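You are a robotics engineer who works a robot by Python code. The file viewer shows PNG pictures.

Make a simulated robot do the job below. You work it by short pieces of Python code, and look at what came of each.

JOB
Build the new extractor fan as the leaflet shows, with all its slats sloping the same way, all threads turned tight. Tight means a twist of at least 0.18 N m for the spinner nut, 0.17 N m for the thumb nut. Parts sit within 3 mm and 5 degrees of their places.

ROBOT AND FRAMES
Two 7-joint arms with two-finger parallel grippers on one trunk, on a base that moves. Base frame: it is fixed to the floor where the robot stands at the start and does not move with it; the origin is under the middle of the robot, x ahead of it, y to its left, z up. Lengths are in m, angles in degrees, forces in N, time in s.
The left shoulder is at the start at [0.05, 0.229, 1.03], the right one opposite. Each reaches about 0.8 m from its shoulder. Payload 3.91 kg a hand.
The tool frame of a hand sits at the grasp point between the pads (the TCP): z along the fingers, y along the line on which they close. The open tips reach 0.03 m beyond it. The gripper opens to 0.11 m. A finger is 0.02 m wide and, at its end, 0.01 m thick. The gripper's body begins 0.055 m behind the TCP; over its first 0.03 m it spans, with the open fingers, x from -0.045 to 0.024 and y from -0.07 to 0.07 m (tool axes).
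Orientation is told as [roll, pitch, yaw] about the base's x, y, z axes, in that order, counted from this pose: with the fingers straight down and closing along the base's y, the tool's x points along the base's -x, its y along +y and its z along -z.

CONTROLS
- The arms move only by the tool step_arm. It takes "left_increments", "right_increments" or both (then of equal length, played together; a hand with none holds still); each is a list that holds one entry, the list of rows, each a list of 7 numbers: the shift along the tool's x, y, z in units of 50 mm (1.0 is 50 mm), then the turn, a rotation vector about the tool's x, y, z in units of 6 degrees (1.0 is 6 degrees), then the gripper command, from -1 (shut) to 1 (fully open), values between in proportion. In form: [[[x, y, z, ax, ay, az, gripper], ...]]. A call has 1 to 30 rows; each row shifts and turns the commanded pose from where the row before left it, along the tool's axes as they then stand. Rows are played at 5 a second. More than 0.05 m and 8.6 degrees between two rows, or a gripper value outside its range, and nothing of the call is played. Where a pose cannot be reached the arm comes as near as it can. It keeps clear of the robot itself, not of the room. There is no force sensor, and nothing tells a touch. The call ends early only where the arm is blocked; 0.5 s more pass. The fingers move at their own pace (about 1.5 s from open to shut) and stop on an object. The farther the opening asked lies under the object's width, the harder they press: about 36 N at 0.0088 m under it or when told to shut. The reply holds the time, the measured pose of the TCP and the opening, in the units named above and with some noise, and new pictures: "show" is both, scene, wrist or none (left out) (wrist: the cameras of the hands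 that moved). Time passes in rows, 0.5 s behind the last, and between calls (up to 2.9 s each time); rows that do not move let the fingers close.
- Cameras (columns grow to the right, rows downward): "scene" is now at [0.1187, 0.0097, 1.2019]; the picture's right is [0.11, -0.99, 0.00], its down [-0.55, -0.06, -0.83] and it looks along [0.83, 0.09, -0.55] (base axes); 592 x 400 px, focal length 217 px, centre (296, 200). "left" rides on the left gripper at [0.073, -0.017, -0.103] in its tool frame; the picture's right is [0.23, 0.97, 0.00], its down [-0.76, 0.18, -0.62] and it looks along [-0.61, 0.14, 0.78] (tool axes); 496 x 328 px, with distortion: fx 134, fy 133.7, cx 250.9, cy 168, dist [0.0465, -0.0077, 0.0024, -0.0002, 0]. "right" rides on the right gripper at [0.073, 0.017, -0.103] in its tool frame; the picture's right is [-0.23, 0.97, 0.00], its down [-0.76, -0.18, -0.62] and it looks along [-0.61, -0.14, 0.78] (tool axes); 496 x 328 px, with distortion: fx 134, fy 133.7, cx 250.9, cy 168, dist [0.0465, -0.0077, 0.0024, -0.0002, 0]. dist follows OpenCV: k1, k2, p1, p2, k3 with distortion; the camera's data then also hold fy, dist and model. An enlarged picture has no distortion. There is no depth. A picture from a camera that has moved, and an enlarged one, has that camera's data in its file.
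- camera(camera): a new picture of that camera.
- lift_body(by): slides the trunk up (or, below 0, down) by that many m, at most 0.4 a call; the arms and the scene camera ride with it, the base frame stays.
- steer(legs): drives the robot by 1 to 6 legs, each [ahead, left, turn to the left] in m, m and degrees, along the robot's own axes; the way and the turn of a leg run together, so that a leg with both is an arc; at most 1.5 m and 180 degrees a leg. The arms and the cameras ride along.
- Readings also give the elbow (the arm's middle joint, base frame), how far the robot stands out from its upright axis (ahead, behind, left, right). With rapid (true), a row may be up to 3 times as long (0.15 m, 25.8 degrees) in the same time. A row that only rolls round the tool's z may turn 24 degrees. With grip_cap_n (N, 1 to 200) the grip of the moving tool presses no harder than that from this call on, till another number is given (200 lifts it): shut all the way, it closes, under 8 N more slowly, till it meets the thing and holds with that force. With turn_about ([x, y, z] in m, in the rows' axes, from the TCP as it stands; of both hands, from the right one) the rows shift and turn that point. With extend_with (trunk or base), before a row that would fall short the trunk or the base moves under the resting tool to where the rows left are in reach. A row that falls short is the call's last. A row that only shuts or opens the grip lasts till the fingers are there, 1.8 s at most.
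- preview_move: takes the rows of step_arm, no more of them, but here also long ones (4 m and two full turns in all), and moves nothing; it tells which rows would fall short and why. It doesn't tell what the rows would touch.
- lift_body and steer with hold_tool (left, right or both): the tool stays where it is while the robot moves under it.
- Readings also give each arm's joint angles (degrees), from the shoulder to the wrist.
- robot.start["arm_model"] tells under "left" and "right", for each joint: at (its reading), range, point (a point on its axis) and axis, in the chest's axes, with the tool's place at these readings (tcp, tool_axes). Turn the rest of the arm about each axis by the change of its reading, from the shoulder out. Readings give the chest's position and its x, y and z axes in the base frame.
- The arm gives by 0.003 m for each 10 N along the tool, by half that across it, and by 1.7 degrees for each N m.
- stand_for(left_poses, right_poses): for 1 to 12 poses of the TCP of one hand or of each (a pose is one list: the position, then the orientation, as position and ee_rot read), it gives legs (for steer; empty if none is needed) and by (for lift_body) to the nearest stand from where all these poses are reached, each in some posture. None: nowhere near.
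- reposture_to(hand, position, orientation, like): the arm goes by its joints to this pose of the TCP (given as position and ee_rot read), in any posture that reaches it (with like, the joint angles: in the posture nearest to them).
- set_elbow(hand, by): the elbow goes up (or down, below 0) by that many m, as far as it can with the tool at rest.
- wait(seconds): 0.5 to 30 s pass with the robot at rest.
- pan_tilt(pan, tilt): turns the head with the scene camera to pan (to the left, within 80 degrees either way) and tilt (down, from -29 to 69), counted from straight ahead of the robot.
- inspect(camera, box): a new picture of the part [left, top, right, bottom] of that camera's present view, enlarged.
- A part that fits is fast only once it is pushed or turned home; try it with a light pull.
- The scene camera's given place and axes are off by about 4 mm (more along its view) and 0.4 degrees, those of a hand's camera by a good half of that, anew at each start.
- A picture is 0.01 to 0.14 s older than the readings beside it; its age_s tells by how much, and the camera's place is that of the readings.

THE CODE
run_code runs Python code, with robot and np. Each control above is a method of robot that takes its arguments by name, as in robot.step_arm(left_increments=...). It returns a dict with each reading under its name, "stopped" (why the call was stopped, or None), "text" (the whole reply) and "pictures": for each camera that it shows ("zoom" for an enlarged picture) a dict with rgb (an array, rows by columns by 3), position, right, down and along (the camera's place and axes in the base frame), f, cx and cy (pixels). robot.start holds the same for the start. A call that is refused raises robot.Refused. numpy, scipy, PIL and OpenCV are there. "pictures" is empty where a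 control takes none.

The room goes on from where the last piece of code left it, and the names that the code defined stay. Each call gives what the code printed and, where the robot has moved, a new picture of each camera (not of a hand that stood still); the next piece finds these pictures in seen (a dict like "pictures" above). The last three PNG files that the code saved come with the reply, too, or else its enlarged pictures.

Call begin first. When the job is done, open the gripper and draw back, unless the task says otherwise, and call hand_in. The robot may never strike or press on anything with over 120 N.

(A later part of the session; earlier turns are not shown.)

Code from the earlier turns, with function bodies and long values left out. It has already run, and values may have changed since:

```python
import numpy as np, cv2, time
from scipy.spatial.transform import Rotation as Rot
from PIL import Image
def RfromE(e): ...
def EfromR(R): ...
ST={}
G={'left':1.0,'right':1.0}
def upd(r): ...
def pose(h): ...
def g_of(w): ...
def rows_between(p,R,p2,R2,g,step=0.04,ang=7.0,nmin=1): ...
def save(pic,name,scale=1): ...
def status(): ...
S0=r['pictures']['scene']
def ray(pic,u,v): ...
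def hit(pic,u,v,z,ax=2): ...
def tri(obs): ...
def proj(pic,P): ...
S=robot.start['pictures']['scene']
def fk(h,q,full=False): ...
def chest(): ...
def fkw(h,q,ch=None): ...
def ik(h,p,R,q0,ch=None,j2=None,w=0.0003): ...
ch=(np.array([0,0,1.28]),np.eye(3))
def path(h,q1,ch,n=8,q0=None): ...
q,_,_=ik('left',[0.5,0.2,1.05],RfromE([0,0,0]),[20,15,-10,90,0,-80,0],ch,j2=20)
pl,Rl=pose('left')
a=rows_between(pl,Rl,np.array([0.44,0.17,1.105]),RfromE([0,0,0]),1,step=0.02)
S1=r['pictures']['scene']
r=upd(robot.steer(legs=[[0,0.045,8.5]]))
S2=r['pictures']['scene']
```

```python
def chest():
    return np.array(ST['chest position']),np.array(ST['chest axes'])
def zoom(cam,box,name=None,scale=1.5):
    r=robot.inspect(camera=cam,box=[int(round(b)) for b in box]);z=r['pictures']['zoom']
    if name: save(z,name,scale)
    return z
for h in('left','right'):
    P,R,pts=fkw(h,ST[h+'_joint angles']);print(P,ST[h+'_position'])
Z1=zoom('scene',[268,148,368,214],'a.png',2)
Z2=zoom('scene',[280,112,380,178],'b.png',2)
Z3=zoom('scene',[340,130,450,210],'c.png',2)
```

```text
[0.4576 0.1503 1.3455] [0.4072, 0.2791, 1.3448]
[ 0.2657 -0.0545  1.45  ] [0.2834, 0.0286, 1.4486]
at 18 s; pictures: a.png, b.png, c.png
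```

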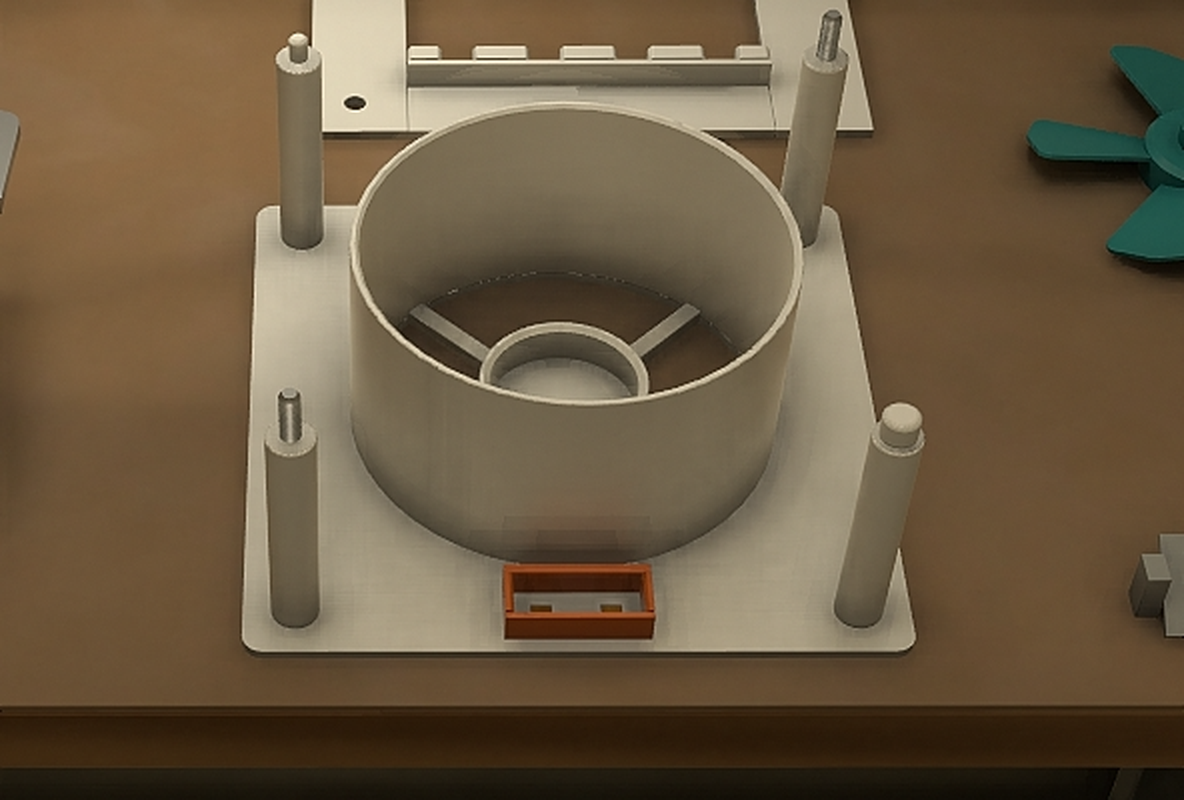

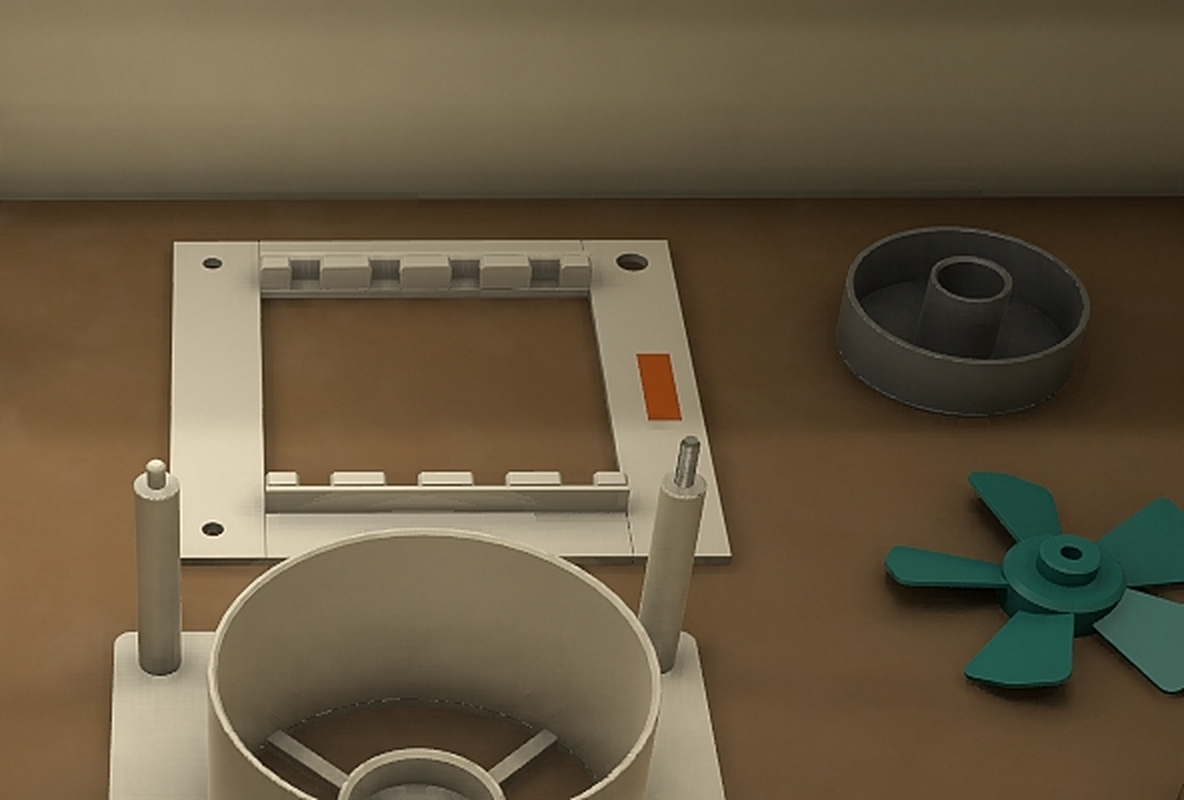

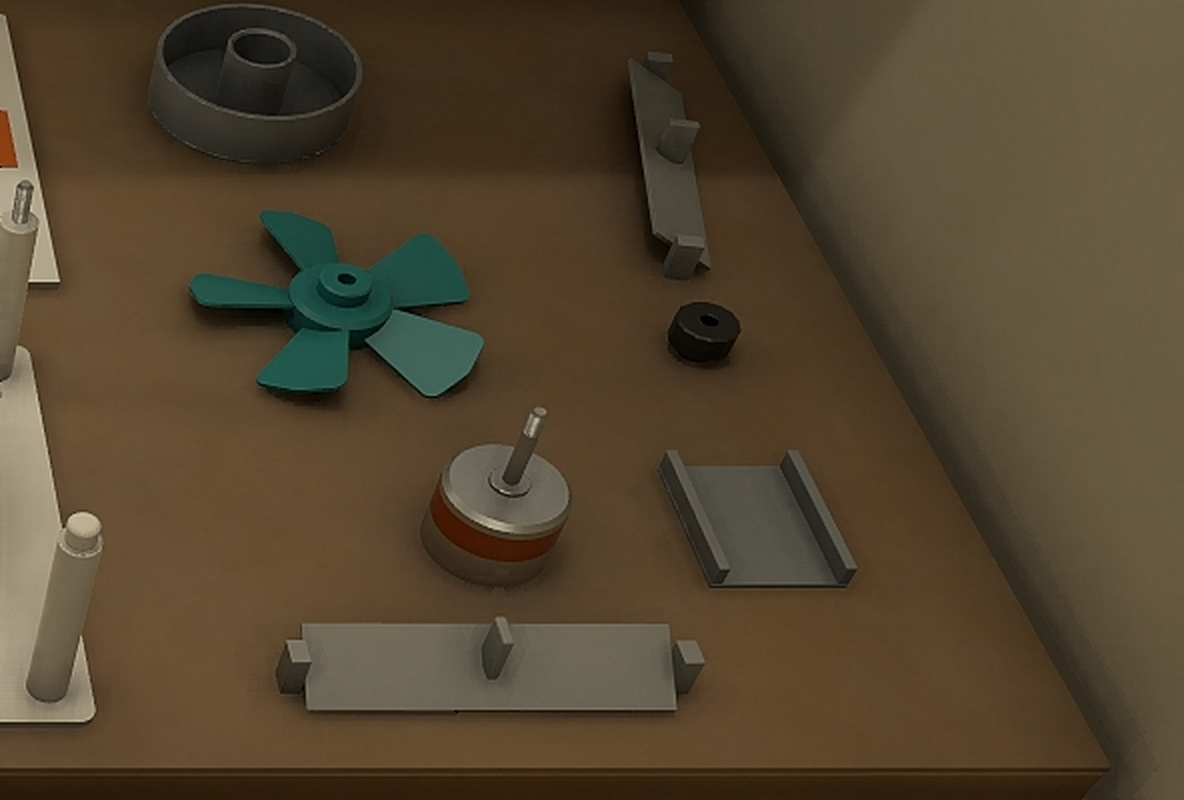

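```python
def chest():
    return np.array(ST['chest position']),np.array(ST['chest axes']).T
Z4=zoom('scene',[160,118,260,185],'a.png',2)
r=upd(robot.pan_tilt(pan=-8,tilt=20)); S3=r['pictures']['scene']
save(S3,'b.png')
for h in('left','right'):
    P,R,pts=fkw(h,ST[h+'_joint angles']);print(P,ST[h+'_position'])
```

```text
[0.4077 0.2789 1.3454] [0.4072, 0.2787, 1.345]
[0.2835 0.0275 1.4505] [0.2835, 0.0281, 1.4486]
at 20 s; pictures: scene, a.png, b.png
```

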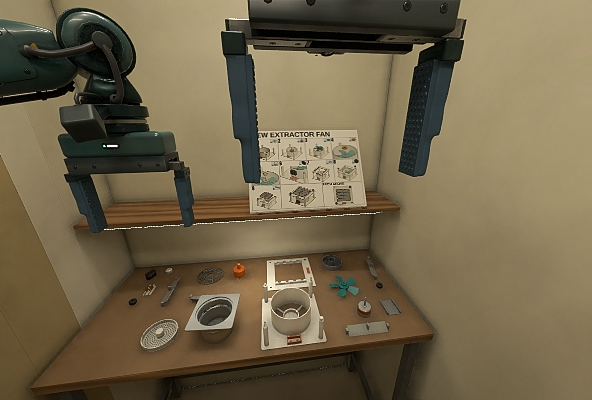

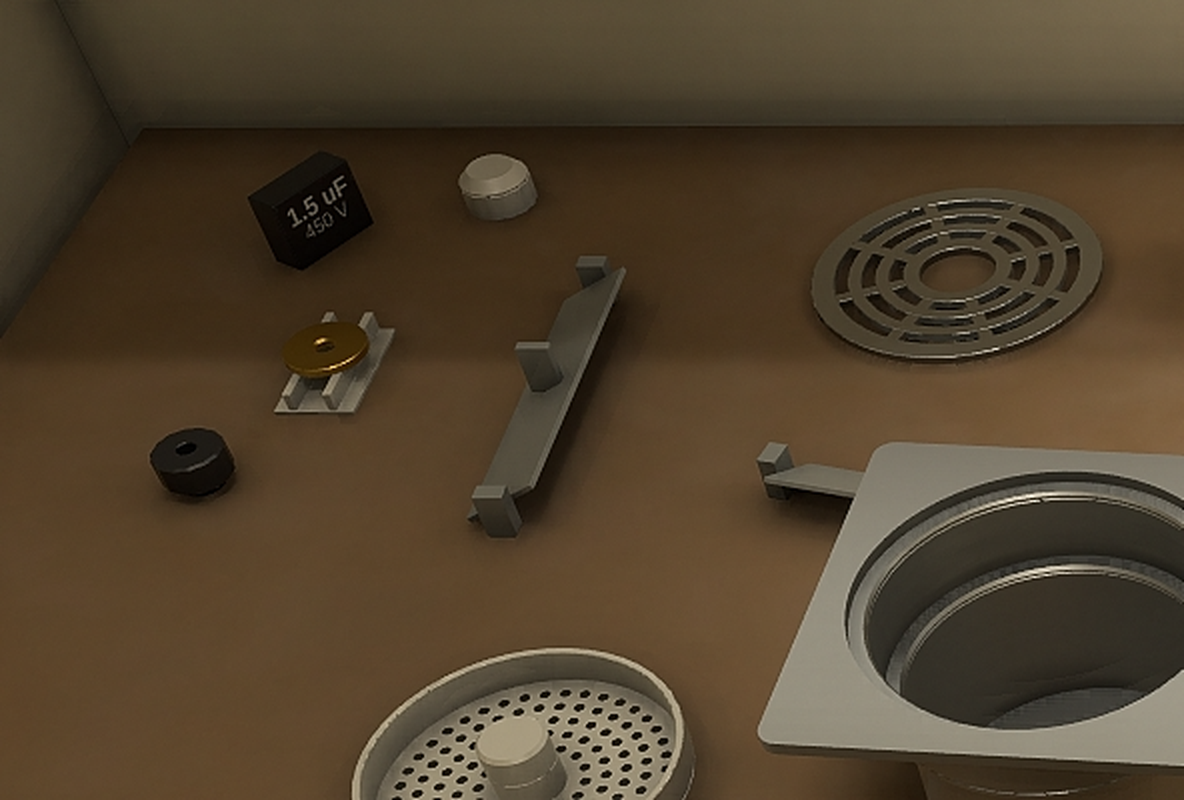

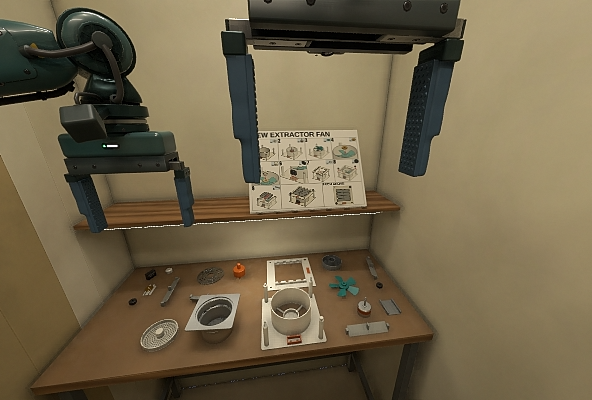

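```python
z=zoom('scene',[250,180,320,214]);Image.fromarray(z['rgb']).resize((1480,1000),Image.BICUBIC).save('a.png')
z=zoom('scene',[300,140,366,210]);Image.fromarray(z['rgb']).resize((z['rgb'].shape[1]*5//2,z['rgb'].shape[0]*5//2),Image.BICUBIC).save('b.png');print(z['rgb'].shape)
print('FR',tri([(S,459,216),(S2,447,207),(S3,436,335),(S1,400,195)]))
print('FL',tri([(S,33,228),(S2,120,206),(S3,29,388),(S1,64,232)]))
print('shelfFR',tri([(S,443,72),(S2,463,73),(S3,400,207),(S0,393,228)]))
print('shelfFL',tri([(S,50,76),(S2,100,75),(S1,22,90)]))
```

```text
(400, 592, 3)
FR (array([ 0.5903, -0.3509,  0.8711]), [3.07, 5.33, 6.52, 3.26])
FL (array([0.4619, 0.7131, 0.8425]), [0.45, 3.56, 2.45, 0.98])
shelfFR (array([ 0.8704, -0.328 ,  1.1632]), [3.24, 2.92, 0.99, 5.29])
shelfFL (array([0.7149, 0.7438, 1.1579]), [1.78, 1.89, 1.08])
at 20 s; pictures: a.png, b.png
```

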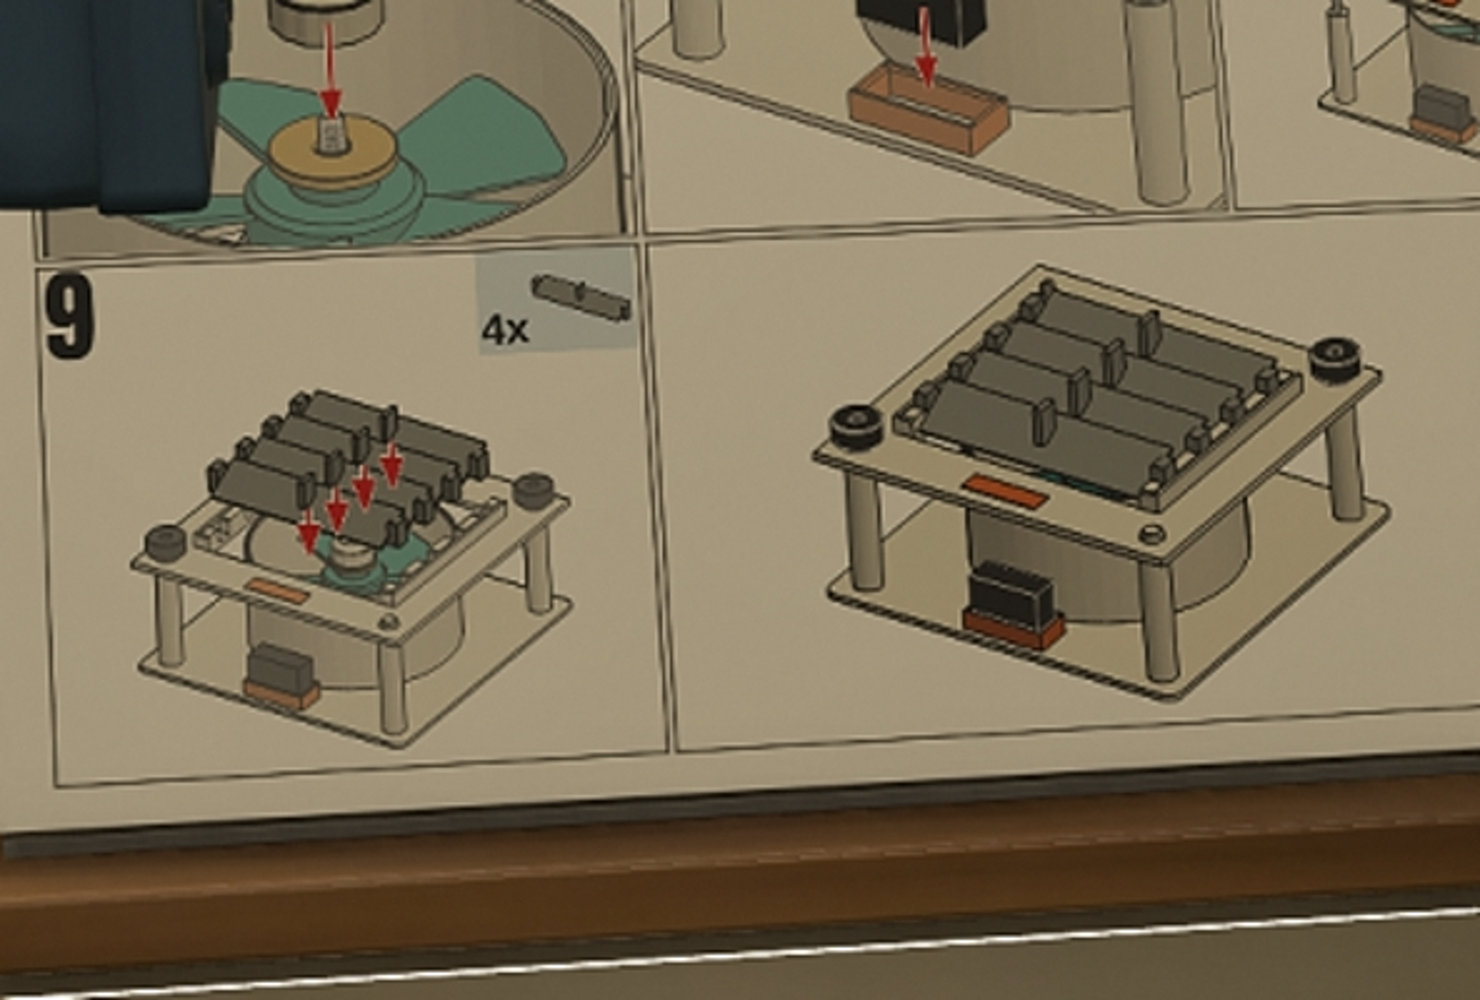

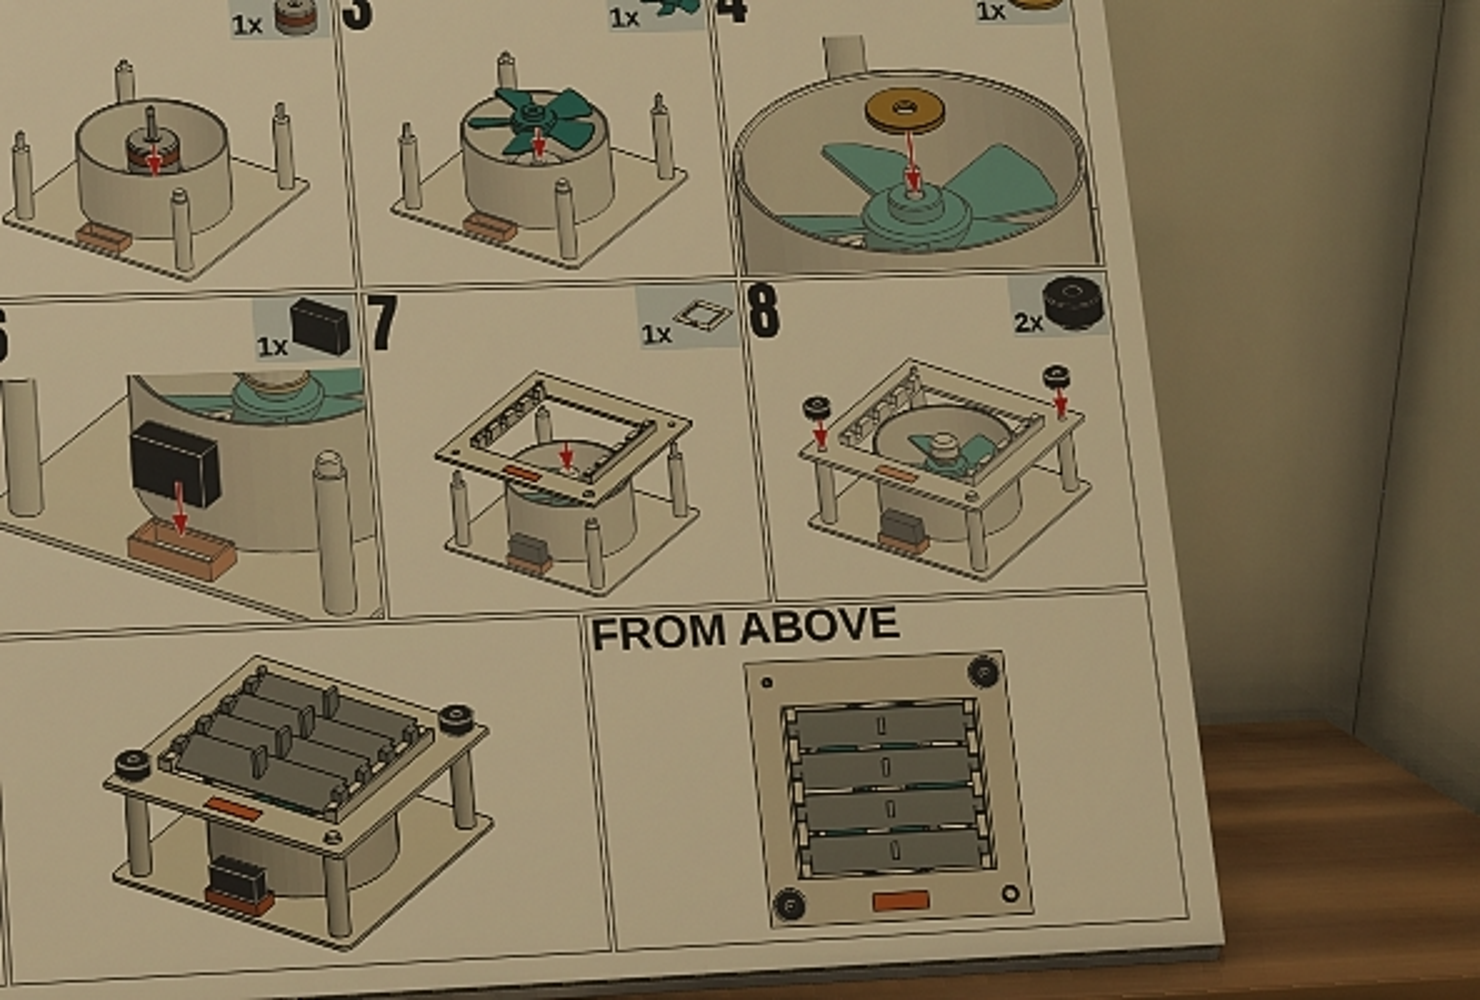

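```python
src4=r'''
YT=8.4
RT=Rot.from_euler('z',YT,degrees=True).as_matrix()   # table frame -> base
def T(pic):
    if pic.get('T'): return pic
    q=dict(pic)
    for k in('position','right','down','along'): q[k]=RT.T@np.array(pic[k])
    q['T']=True; return q
def pose(h): return RT.T@np.array(ST[h+'_position'],float), RT.T@RfromE(ST[h+'_ee_rot'])
def chest(): return RT.T@np.array(ST['chest position']),RT.T@np.array(ST['chest axes']).T
def elbow(h): return RT.T@np.array(ST[h+'_elbow'])
def zoom(cam,box,name=None,scale=1.5):
    r=robot.inspect(camera=cam,box=[int(round(b)) for b in box]);z=T(r['pictures']['zoom'])
    if name: save(z,name,scale)
    return z
def status(hs=('left','right')):
    for h in hs:
        p,R=pose(h);print(h,p.round(4),EfromR(R).round(1),'open',ST[h+'_opening'],'J',ST[h+'_joint angles'],'el',elbow(h).round(3))
    print('chest',chest()[0].round(4),'hd',ST['robot x, y, heading'][2],'out',ST['stands out'],'t',ST['t'])
'''
open('lib.py','a').write(src4); exec(src4)
Z1,Z2,Z3,Z4,S2=[T(z) for z in(Z1,Z2,Z3,Z4,S2)]
r=upd(robot.pan_tilt(pan=0,tilt=50))
r=upd(robot.steer(legs=[[0.15,0.04,0]])); status(); S4=T(r['pictures']['scene'])
```

```text
left [0.5947 0.2542 1.3448] [-0.  -0.1 -0.1] open 0.1098 J [131.3, 34.2, -100.6, 85.2, -57.0, 105.7, -127.5] el [0.403 0.476 1.442]
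right [0.4333 0.0249 1.45  ] [ 0.1  0.  -0.2] open 0.11 J [144.8, 21.6, -85.6, 87.5, -36.5, 112.2, -100.7] el [ 0.374 -0.242  1.511]
chest [0.1521 0.0847 1.2685] hd 8.2 out [0.489, 0.295, 0.455, 0.386] t 22.7
at 23 s; pictures: scene, right, left
```

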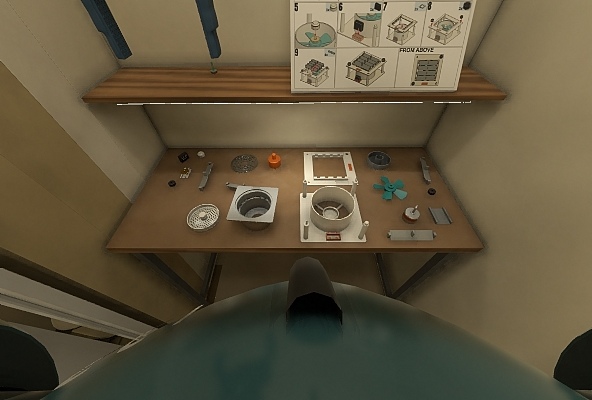

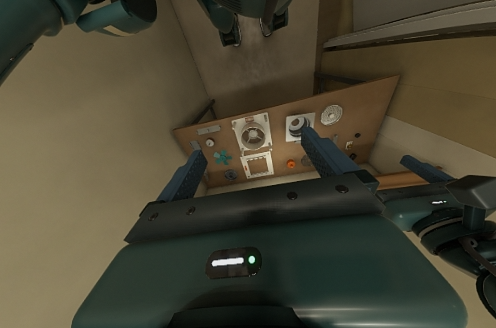

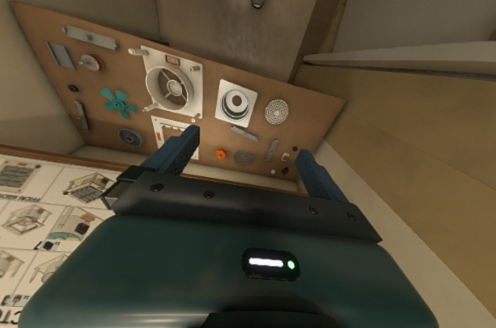

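```python
Y1=zoom('scene',[283,180,383,247],'a.png',2)
Y2=zoom('scene',[295,140,395,207],'b.png',2)
Y3=zoom('scene',[355,150,485,250],'c.png',2)
```

```text
at 23 s; pictures: a.png, b.png, c.png
```

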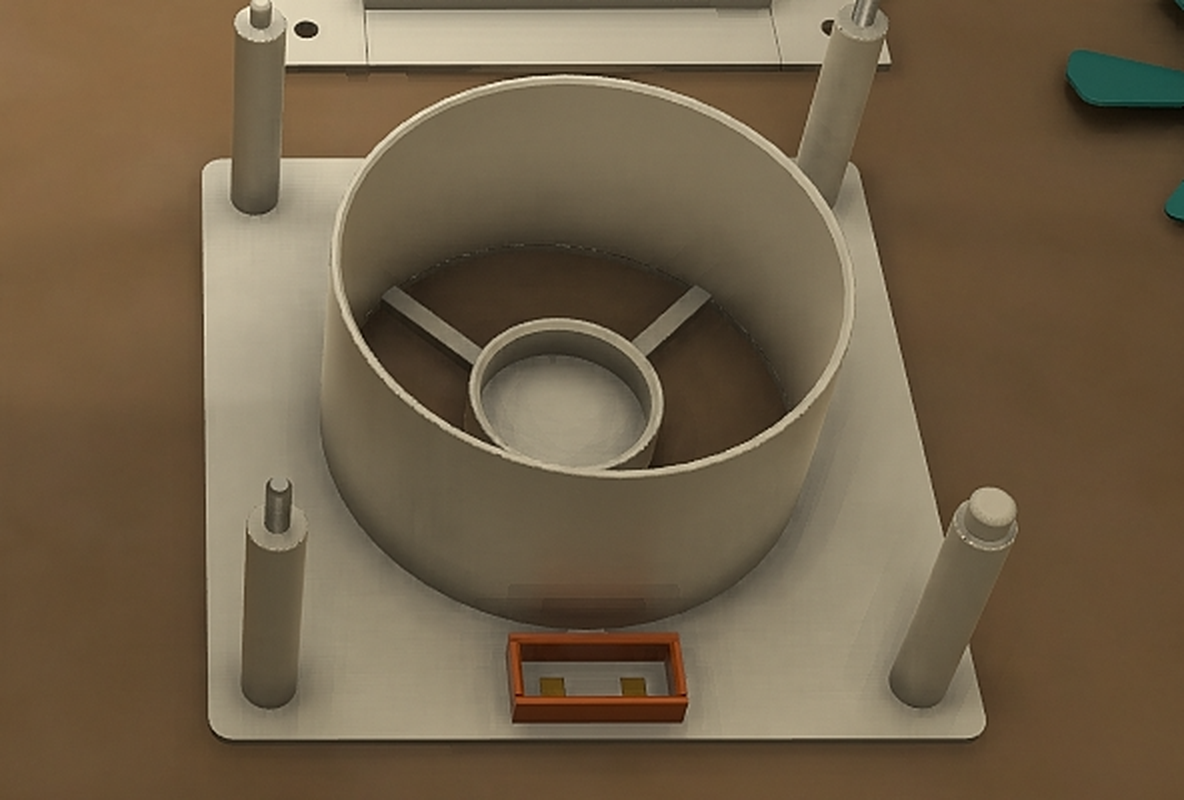

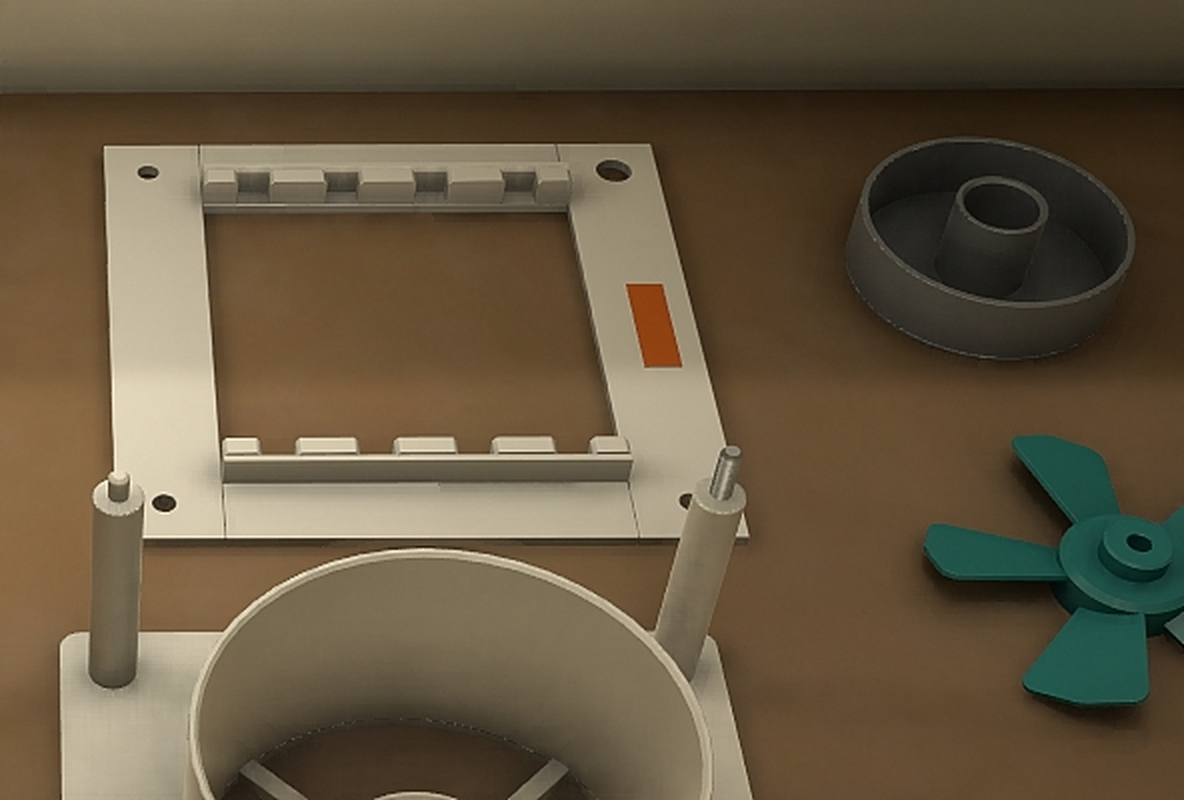

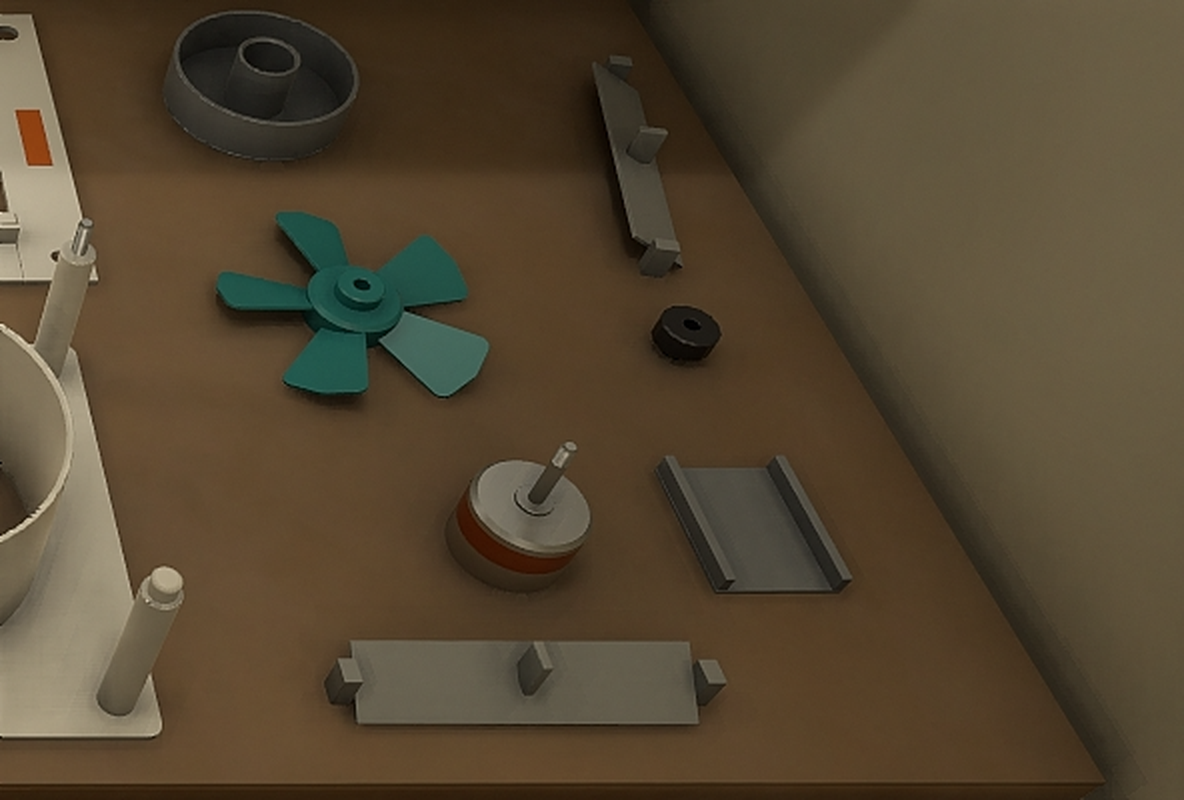

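```python
def t2(*a,s=2):
    return tri([(p,u/s,v/s) for p,u,v in a])
for n,o in dict(
 studFL=[(Z1,289,393),(Y1,279,484)],
 pinFR=[(Z1,901,413),(Y1,993,503)],
 pinBL=[(Z2,155,466),(Y2,119,478)],
 studBR=[(Z2,690,441),(Y2,731,452)],
 sockFL=[(Z1,505,638),(Y1,513,722)],
 sockFR=[(Z1,654,638),(Y1,686,721)],
 sockBLtop=[(Z1,504,565),(Y1,508,633)],
 holeBL=[(Z2,212,263),(Y2,148,172)],
 holeBR=[(Z2,631,262),(Y2,612,171)],
 holeFL=[(Z2,212,529),(Y2,164,503)],
 frameFR=[(Z2,731,556),(Y2,749,537)],
 frameBL=[(Z2,174,241),(Y2,104,146)],
 railFL=[(Z2,267,487),(Y2,223,455)],
 railFR=[(Z2,629,486),(Y2,633,454)],
 rotorhole=[(Z2,1071,552),(Y2,1139,542)],
 shafttip=[(Z3,540,412),(Y3,570,447)],
 shaftbase=[(Z3,511,482),(Y3,535,498)],
 nutR=[(Z3,709,320),(Y3,692,325)],
 tabF=[(Z3,505,631),(Y3,542,655)],
 tabR=[(Z3,686,123),(Y3,654,130)],
 chanFR=[(Z3,847,586),(Y3,840,592)],
 tableFR=[(Z3,1110,769),(Y3,1104,784)],
 ).items(): print(n,*t2(*o))
print('shelf',tri([(S2,463,73),(S4,508,97)]),tri([(S2,100,75),(S4,82,98)]))
print('backR',hit(S4,421,148,0.85),'backL',hit(S4,168,148,0.85),'FL',hit(S4,105,248,0.85))
```

```text
studFL [0.5857 0.057  0.944 ] [0.2, 0.2]
pinFR [ 0.5839 -0.1025  0.9388] [0.31, 0.31]
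pinBL [0.7454 0.0563 0.9352] [0.33, 0.33]
studBR [ 0.7453 -0.1038  0.9446] [0.28, 0.28]
sockFL [ 0.5742 -0.003   0.8585] [0.25, 0.25]
sockFR [ 0.5743 -0.0452  0.8586] [0.43, 0.43]
sockBLtop [ 0.5949 -0.0031  0.866 ] [0.05, 0.05]
holeBL [0.9737 0.0373 0.8572] [0.32, 0.32]
holeBR [ 0.9717 -0.1224  0.859 ] [0.22, 0.22]
holeFL [0.8129 0.0381 0.8577] [0.31, 0.31]
frameFR [ 0.7966 -0.1368  0.8594] [0.27, 0.27]
frameBL [0.9871 0.052  0.8581] [0.15, 0.15]
railFL [0.8272 0.0195 0.8642] [0.01, 0.01]
railFR [ 0.8227 -0.1042  0.8686] [0.46, 0.46]
rotorhole [ 0.7784 -0.2432  0.876 ] [0.3, 0.3]
shafttip [ 0.6533 -0.2687  0.9207] [0.22, 0.22]
shaftbase [ 0.6566 -0.2716  0.885 ] [0.48, 0.48]
nutR [ 0.756  -0.3773  0.8742] [0.26, 0.26]
tabF [ 0.5889 -0.2519  0.8824] [0.13, 0.13]
tabR [ 0.8686 -0.4008  0.884 ] [0.24, 0.24]
chanFR [ 0.6311 -0.3907  0.859 ] [0.2, 0.2]
tableFR [ 0.5506 -0.4478  0.8577] [0.26, 0.26]
shelf (array([ 0.7954, -0.4361,  1.1714]), [0.46, 0.46]) (array([0.8376, 0.6515, 1.1499]), [0.45, 0.45])
backR [ 1.0247 -0.4492  0.85  ] backL [1.0261 0.6296 0.85  ] FL [0.5563 0.6331 0.85  ]
at 23 s; pictures: none, as the robot has not moved
```

```python
src5=r'''
class Halt(Exception): pass
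def arm(h,rows,**kw):
    r=upd(robot.step_arm(**{h+'_increments':[rows]},**kw)); return r
def check_elbows():
    if elbow('right')[1]<-0.375 or elbow('left')[1]>0.52:
        status(); raise Halt('elbow near wall')
def E(r=0,p=0,y=0): return RfromE([r,p,y])
def go(h,p=None,R=None,w=None,step=0.03,ang=6.0,chunk=4,fix=1,tol=0.0003,chk=True,**kw):
    if w is not None: G[h]=g_of(w)
    p0,R_0=pose(h)
    p=p0 if p is None else np.array(p,float); R=R_0 if R is None else R
    rows=rows_between(p0,R_0,p,R,G[h],step,ang)
    for i in range(0,len(rows),chunk):
        r=arm(h,rows[i:i+chunk],**kw)
        if r['stopped']: status((h,)); raise Halt(r['stopped'])
        if 'short' in r['text']: print([l for l in r['text'].split('\n') if 'short' in l])
        if chk: check_elbows()
    for k in range(fix):
        p0,R_0=pose(h)
        e=np.linalg.norm(p-p0); a=np.degrees(Rot.from_matrix(R_0.T@R).magnitude())
        if e<tol and a<0.25: break
        if e>0.015 or a>4: status((h,)); raise Halt('far from target %.4f %.1f'%(e,a))
        r=arm(h,rows_between(p0,R_0,p,R,G[h],step,ang))
        if r['stopped']: raise Halt(r['stopped'])
    return r
def cam(c):
    r=robot.camera(camera=c); return T(r['pictures'][c])
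def zat(c,P,half=None,name=None,scale=1.5):
    """enlarged picture of camera c round the point P (table frame)"""
    pic=cam(c);u,v=proj(pic,P)[0];H,W=pic['rgb'].shape[:2]
    hw=half or W/12; hh=hw*H/W
    u=np.clip(u,hw,W-hw);v=np.clip(v,hh,H-hh)
    return zoom(c,[u-hw,v-hh,u+hw,v+hh],name,scale)
'''
open('lib.py','a').write(src5); exec(src5)
r=go('right',[0.55,-0.05,1.30],E(),fix=0,chunk=3); status()
r=go('right',[0.64,-0.05,1.08],E(),chunk=3); status()
print(r['text'])
```

```text
left [0.5927 0.2568 1.344 ] [ 0.  -0.2 -0.1] open 0.1098 J [131.4, 34.2, -100.5, 85.1, -57.0, 105.8, -127.6] el [0.407 0.471 1.44 ]
right [ 0.5486 -0.0523  1.2982] [ 0.2  0.  -0.2] open 0.11 J [126.7, 36.4, -95.7, 100.1, -57.8, 100.7, -114.6] el [ 0.414 -0.316  1.422]
chest [0.1514 0.086  1.2683] hd 8.2 out [0.488, 0.295, 0.455, 0.459] t 25.8
left [0.593  0.2564 1.344 ] [-0.  -0.1 -0.1] open 0.1098 J [131.3, 34.2, -100.6, 85.2, -57.0, 105.7, -127.5] el [0.405 0.475 1.443]
right [ 0.6389 -0.0481  1.0804] [-0.2 -0.1 -0.2] open 0.11 J [104.0, 31.4, -108.9, 93.4, -78.8, 78.0, -121.0] el [ 0.469 -0.288  1.328]
chest [0.1508 0.0853 1.2687] hd 8.2 out [0.534, 0.295, 0.455, 0.444] t 29.6
t: 29.6
left_position: [0.5492, 0.3403, 1.344]
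left_ee_rot: [0.0, -0.1, 8.3]
left_opening: 0.1098
left_joint angles: [131.3, 34.2, -100.6, 85.2, -57.0, 105.7, -127.5]
left_elbow: [0.331, 0.529, 1.4434]
right_position: [0.6391, 0.0458, 1.0804]
right_ee_rot: [-0.2, -0.1, 8.2]
right_opening: 0.11
right_joint angles: [104.0, 31.4, -108.9, 93.4, -78.8, 78.0, -121.0]
right_elbow: [0.5063, -0.2162, 1.3279]
right joints allow a turn about the tool's z of: [300.0, -50.0]
trunk travel left (down, up): [-0.489, 0.014]
robot x, y, heading: [0.1356, 0.1095, 8.2]
stands out: [0.534, 0.295, 0.455, 0.444]
chest position: [0.1367, 0.1064, 1.2687]
chest axes: [[0.9895, 0.1446, 0.0001], [-0.1446, 0.9895, 0.0], [-0.0001, 0.0, 1.0]]
head pan, tilt: [0.0, 49.9]
at 30 s; pictures: scene, right
```

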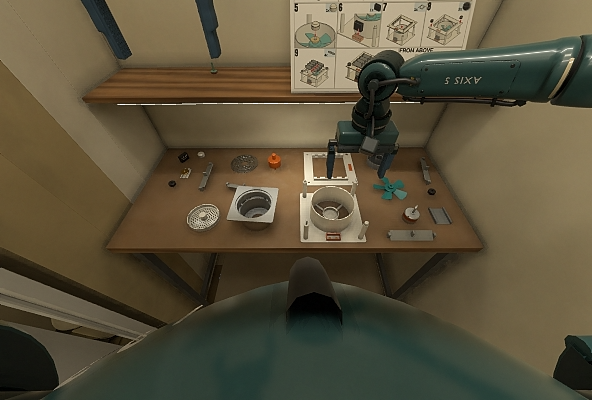

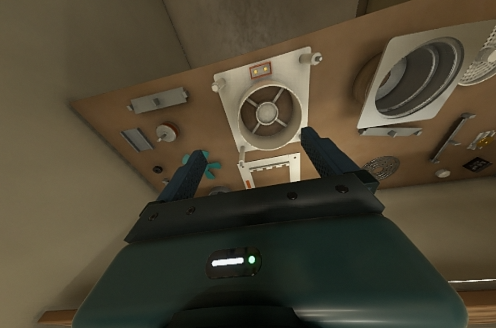

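```python
for i in range(5):
    upd(robot.wait(seconds=0.5)); p,R=pose('right'); c=cam('right')
    print(p,EfromR(R).round(2),ST['robot x, y, heading'],ST['chest position'],R.T@(c['position']-p), (R.T@c['along']))
A1=zoom('right',[200,35,340,175],'a.png',2); print({k:(v if k!='rgb' else v.shape) for k,v in A1.items()})
```

```text
[ 0.6391 -0.0479  1.0803] [-0.2 -0.1 -0.2] [0.1356, 0.1095, 8.2] [0.1368, 0.1064, 1.2687] [ 0.0701  0.0172 -0.105 ] [-0.608  -0.14    0.7815]
[ 0.639  -0.0479  1.0802] [-0.1  0.  -0. ] [0.1356, 0.1095, 8.2] [0.1368, 0.1064, 1.2687] [ 0.0701  0.0177 -0.1048] [-0.6088 -0.1435  0.7803]
[ 0.6391 -0.0479  1.0803] [-0.1  0.  -0. ] [0.1356, 0.1095, 8.2] [0.1368, 0.1064, 1.2687] [ 0.0702  0.0177 -0.1048] [-0.6088 -0.1435  0.7803]
[ 0.639  -0.048   1.0803] [-0.2 -0.2 -0.2] [0.1356, 0.1095, 8.2] [0.1368, 0.1064, 1.2687] [ 0.0699  0.0173 -0.1051] [-0.6066 -0.14    0.7825]
[ 0.639  -0.048   1.0803] [-0.2 -0.2 -0.2] [0.1356, 0.1095, 8.2] [0.1368, 0.1064, 1.2687] [ 0.0699  0.0173 -0.1051] [-0.6065 -0.14    0.7826]
{'position': array([ 0.5688, -0.03  ,  1.1851]), 'right': array([ 0.2299,  0.9733, -0.0014]), 'down': array([ 0.7592, -0.1785,  0.6258]), 'along': array([ 0.6088, -0.1449, -0.78  ]), 'f': 318.7, 'cx': 204.0, 'cy': 307.6, 'age_s': 0.04, 'rgb': (324, 496, 3), 'T': True}
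at 32 s; pictures: scene, a.png
```

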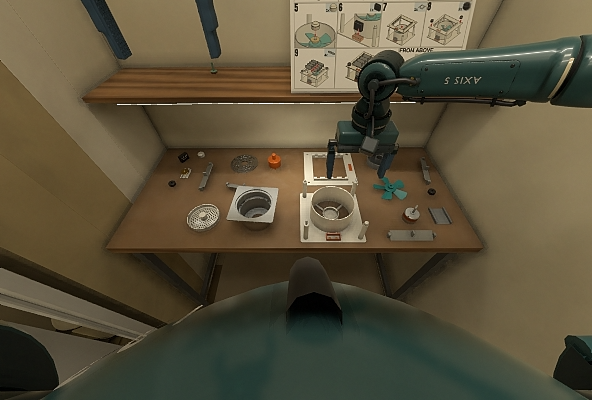

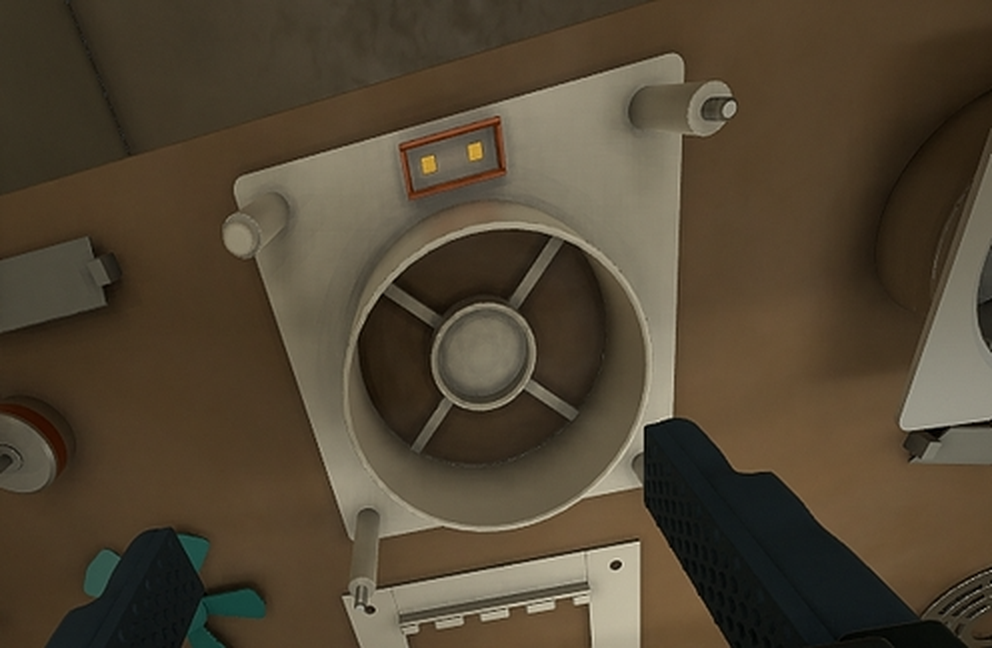

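```python
def gold(pic):
    im=pic['rgb'].astype(float); m=(im[...,0]-im[...,2]>90)&(im[...,1]>0.68*im[...,0])&(im[...,0]>130)
    n,lab,st,ce=cv2.connectedComponentsWithStats(m.astype(np.uint8))
    return [ce[i]+0.5 for i in range(1,n) if st[i,4]>12]
log=[]
for i in range(8):
    r=arm('right',[[-0.08,0,0,0,0,0,1]] if i<4 else [[0,0.08,0,0,0,0,1]])
    p,R=pose('right'); z=zoom('right',[220,42,303,97]); P,RR,_=fkw('right',ST['right_joint angles'])
    g=gold(z); h=[hit(z,*q,0.858) for q in g]
    print(p,z['position'],P,EfromR(R).round(1),np.mean(h,0)[:2],len(h))
```

```text
[ 0.6433 -0.0484  1.0804] [ 0.5715 -0.0302  1.1823] [ 0.6417 -0.0482  1.0806] [-0.1 -0.2 -0.2] [ 0.5886 -0.0169] 2
[ 0.6461 -0.0465  1.081 ] [ 0.5755 -0.0294  1.1831] [ 0.6452 -0.0459  1.0809] [-0.2 -0.2 -0.2] [ 0.5899 -0.0182] 2
[ 0.65   -0.0465  1.0817] [ 0.5783 -0.0285  1.1823] [ 0.6491 -0.0459  1.081 ] [-0.  -0.1 -0.1] [ 0.5889 -0.0169] 2
[ 0.653  -0.0481  1.0809] [ 0.5821 -0.0298  1.1837] [ 0.6522 -0.0468  1.081 ] [-0.  -0.1 -0.1] [ 0.5895 -0.0176] 2
[ 0.6537 -0.0448  1.0809] [ 0.5815 -0.0253  1.1842] [ 0.6519 -0.0436  1.0808] [-0.1 -0.1 -0.1] [ 0.5887 -0.016 ] 2
[ 0.6523 -0.039   1.0798] [ 0.5812 -0.0238  1.1825] [ 0.6512 -0.0395  1.0796] [-0.1 -0.2 -0.2] [ 0.5898 -0.0189] 2
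[ 0.6523 -0.0346  1.0792] [ 0.5805 -0.0172  1.1815] [ 0.6512 -0.0348  1.0793] [-0.1 -0.1 -0.1] [ 0.5885 -0.017 ] 2
[ 0.6531 -0.0314  1.0788] [ 0.5804 -0.0139  1.1812] [ 0.6513 -0.0321  1.0791] [ 0.  -0.2 -0.1] [ 0.5887 -0.0165] 2
at 37 s; pictures: scene, right, 072_zoom.png, 074_zoom.png, 076_zoom.png
```

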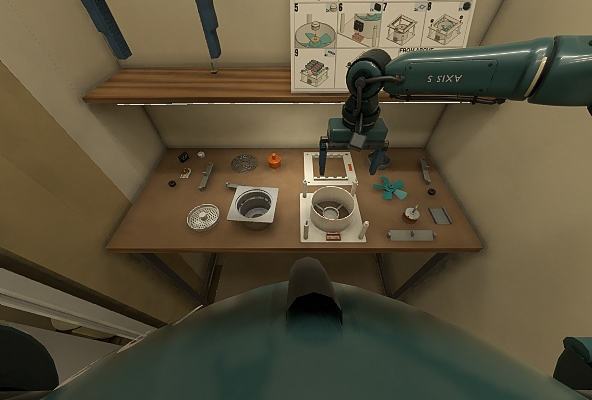

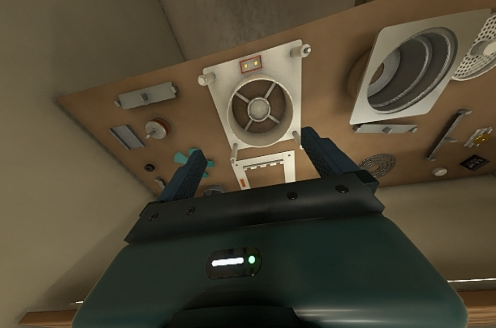

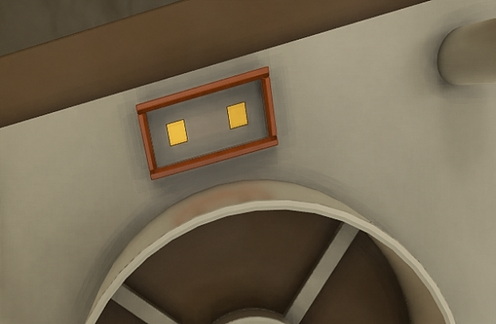

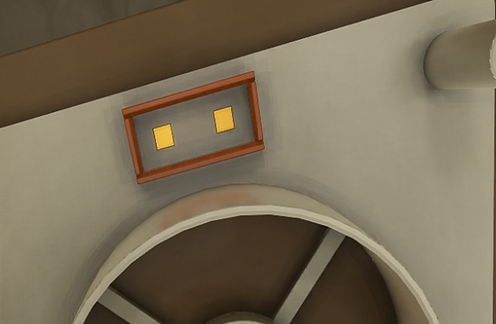

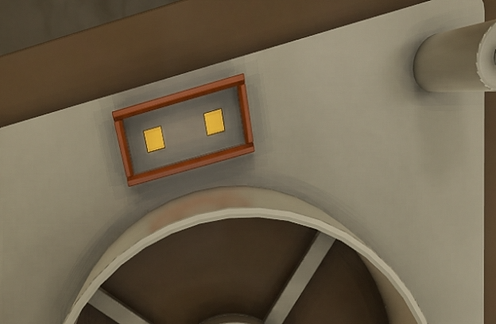

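```python
src6=r'''
LOG={'left':[],'right':[]}
def upd(r):
    for k,v in r.items():
        if k not in('pictures','text'): ST[k]=v
    for h in LOG:
        if h+'_position' in r:
            e=(tuple(r[h+'_joint angles']),tuple(r[h+'_position']),tuple(r[h+'_ee_rot']),tuple(r['chest position']),np.array(r['chest axes']))
            if not LOG[h] or np.abs(np.array(LOG[h][-1][0])-e[0]).max()>0.25: LOG[h].append(e)
    if r.get('stopped'): print('STOPPED:',r['stopped'])
    return r
def rpose(h): return RT.T@np.array(ST[h+'_position'],float), RT.T@RfromE(ST[h+'_ee_rot'])
def pose(h):
    P,R,_=fkw(h,ST[h+'_joint angles']); U,_,Vt=np.linalg.svd(R); return P,U@Vt
def nomcam(s):
    r=np.array([0.23*s,0.97,0]);a=np.array([-0.608,0.142*s,0.781]);a/=np.linalg.norm(a);r-=a*(a@r);r/=np.linalg.norm(r)
    return np.array([0.073,-0.017*s,-0.103]),np.stack([r,np.cross(a,r),a],1)
MNT={'left':nomcam(1),'right':nomcam(-1)}
def refit(pic,h,mnt=None):
    p,R=pic['tool'];t,M=mnt or MNT[h];q=dict(pic);C=R@M
    q['position']=p+R@t;q['right'],q['down'],q['along']=C.T
    return q
def fixpic(pic,c):
    pic=T(pic)
    if c in('left','right'):
        pic['tool']=pose(c);pic['raw']={k:pic[k] for k in('position','right','down','along')};pic['st']=dict(ST);pic=refit(pic,c)
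    return pic
def cam(c):
    r=robot.camera(camera=c); return fixpic(r['pictures'][c],c)
def zoom(c,box,name=None,scale=1.5):
    r=robot.inspect(camera=c,box=[int(round(b)) for b in box]);z=fixpic(r['pictures']['zoom'],c)
    if name: save(z,name,scale)
    return z
def pred(c):
    if c=='scene': return cam(c)
    return refit(dict(tool=pose(c),f=134.,fy=133.7,cx=250.9,cy=168.,dist=np.array([0.0465,-0.0077,0.0024,-0.0002,0])),c)
def zat(c,P,half=None,name=None,scale=1.5):
    pic=pred(c);u,v=proj(pic,P)[0];H,W=(400,592) if c=='scene' else (328,496)
    hw=half or W/12; hh=hw*H/W
    u=np.clip(u,hw,W-hw);v=np.clip(v,hh,H-hh)
    return zoom(c,[u-hw,v-hh,u+hw,v+hh],name,scale)
'''
open('lib.py','a').write(src6); exec(src6)
print(robot.camera(camera='right').keys())
GOLD=np.array([0.589,-0.017,0.858])
CAL={'right':[],'left':[]}
def calshot(h):
    upd(robot.wait(seconds=0.5))
    z=zat(h,GOLD); g=gold(z)
    g=sorted(g,key=lambda q:hit(z,*q,0.858)[1])
    print(pose(h)[0],EfromR(pose(h)[1]).round(1),(rpose(h)[0]-pose(h)[0])*1000,[hit(z,*q,0.858)[:2] for q in g],elbow(h).round(2))
    if len(g)==2: CAL[h].append((z,g))
    return z
for p,e in [([0.62,-0.02,1.0],[0,0,0]),([0.56,-0.02,1.0],[0,0,0]),([0.58,-0.06,1.0],[0,0,30]),([0.57,-0.04,1.0],[0,0,-45]),([0.56,-0.03,1.0],[0,0,-90]),([0.56,-0.03,1.0],[0,0,-135])]:
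    go('right',p,E(*e),fix=0,chunk=5); z=calshot('right')
save(z,'a.png')
```

```text
dict_keys(['stopped', 'text', 'taken', 'pictures'])
[ 0.6207 -0.0195  0.999 ] [-0.  -0.1 -0.1] [ 1.8513 -1.6029  0.3408] [array([ 0.5857, -0.0247]), array([ 0.5857, -0.0062])] [ 0.49 -0.27  1.29]
[ 0.5605 -0.0207  1.    ] [-0.   0.1  0.3] [-0.3116  1.1618 -0.2114] [] [ 0.47 -0.29  1.3 ]
[ 0.5796 -0.0597  0.9993] [ 0.1 -0.2 29.6] [-1.5995  0.1405 -0.074 ] [array([ 0.5885, -0.0081])] [ 0.46 -0.31  1.3 ]
[ 0.5705 -0.0392  1.0032] [ -0.1  -0.2 -44.7] [ 0.6239 -1.3001  0.8906] [] [ 0.47 -0.3   1.3 ]
[ 0.5606 -0.0312  0.9998] [  0.    0.2 -90.2] [ 0.917   0.4901 -0.2634] [array([ 0.5853, -0.0064])] [ 0.47 -0.3   1.3 ]
[ 0.5588 -0.0309  0.9996] [   0.1   -0.2 -134.9] [ 0.3697  1.1924 -0.2478] [array([ 0.5845, -0.0263]), array([ 0.585 , -0.0071])] [ 0.47 -0.29  1.3 ]
at 52 s; pictures: scene, right, a.png
```

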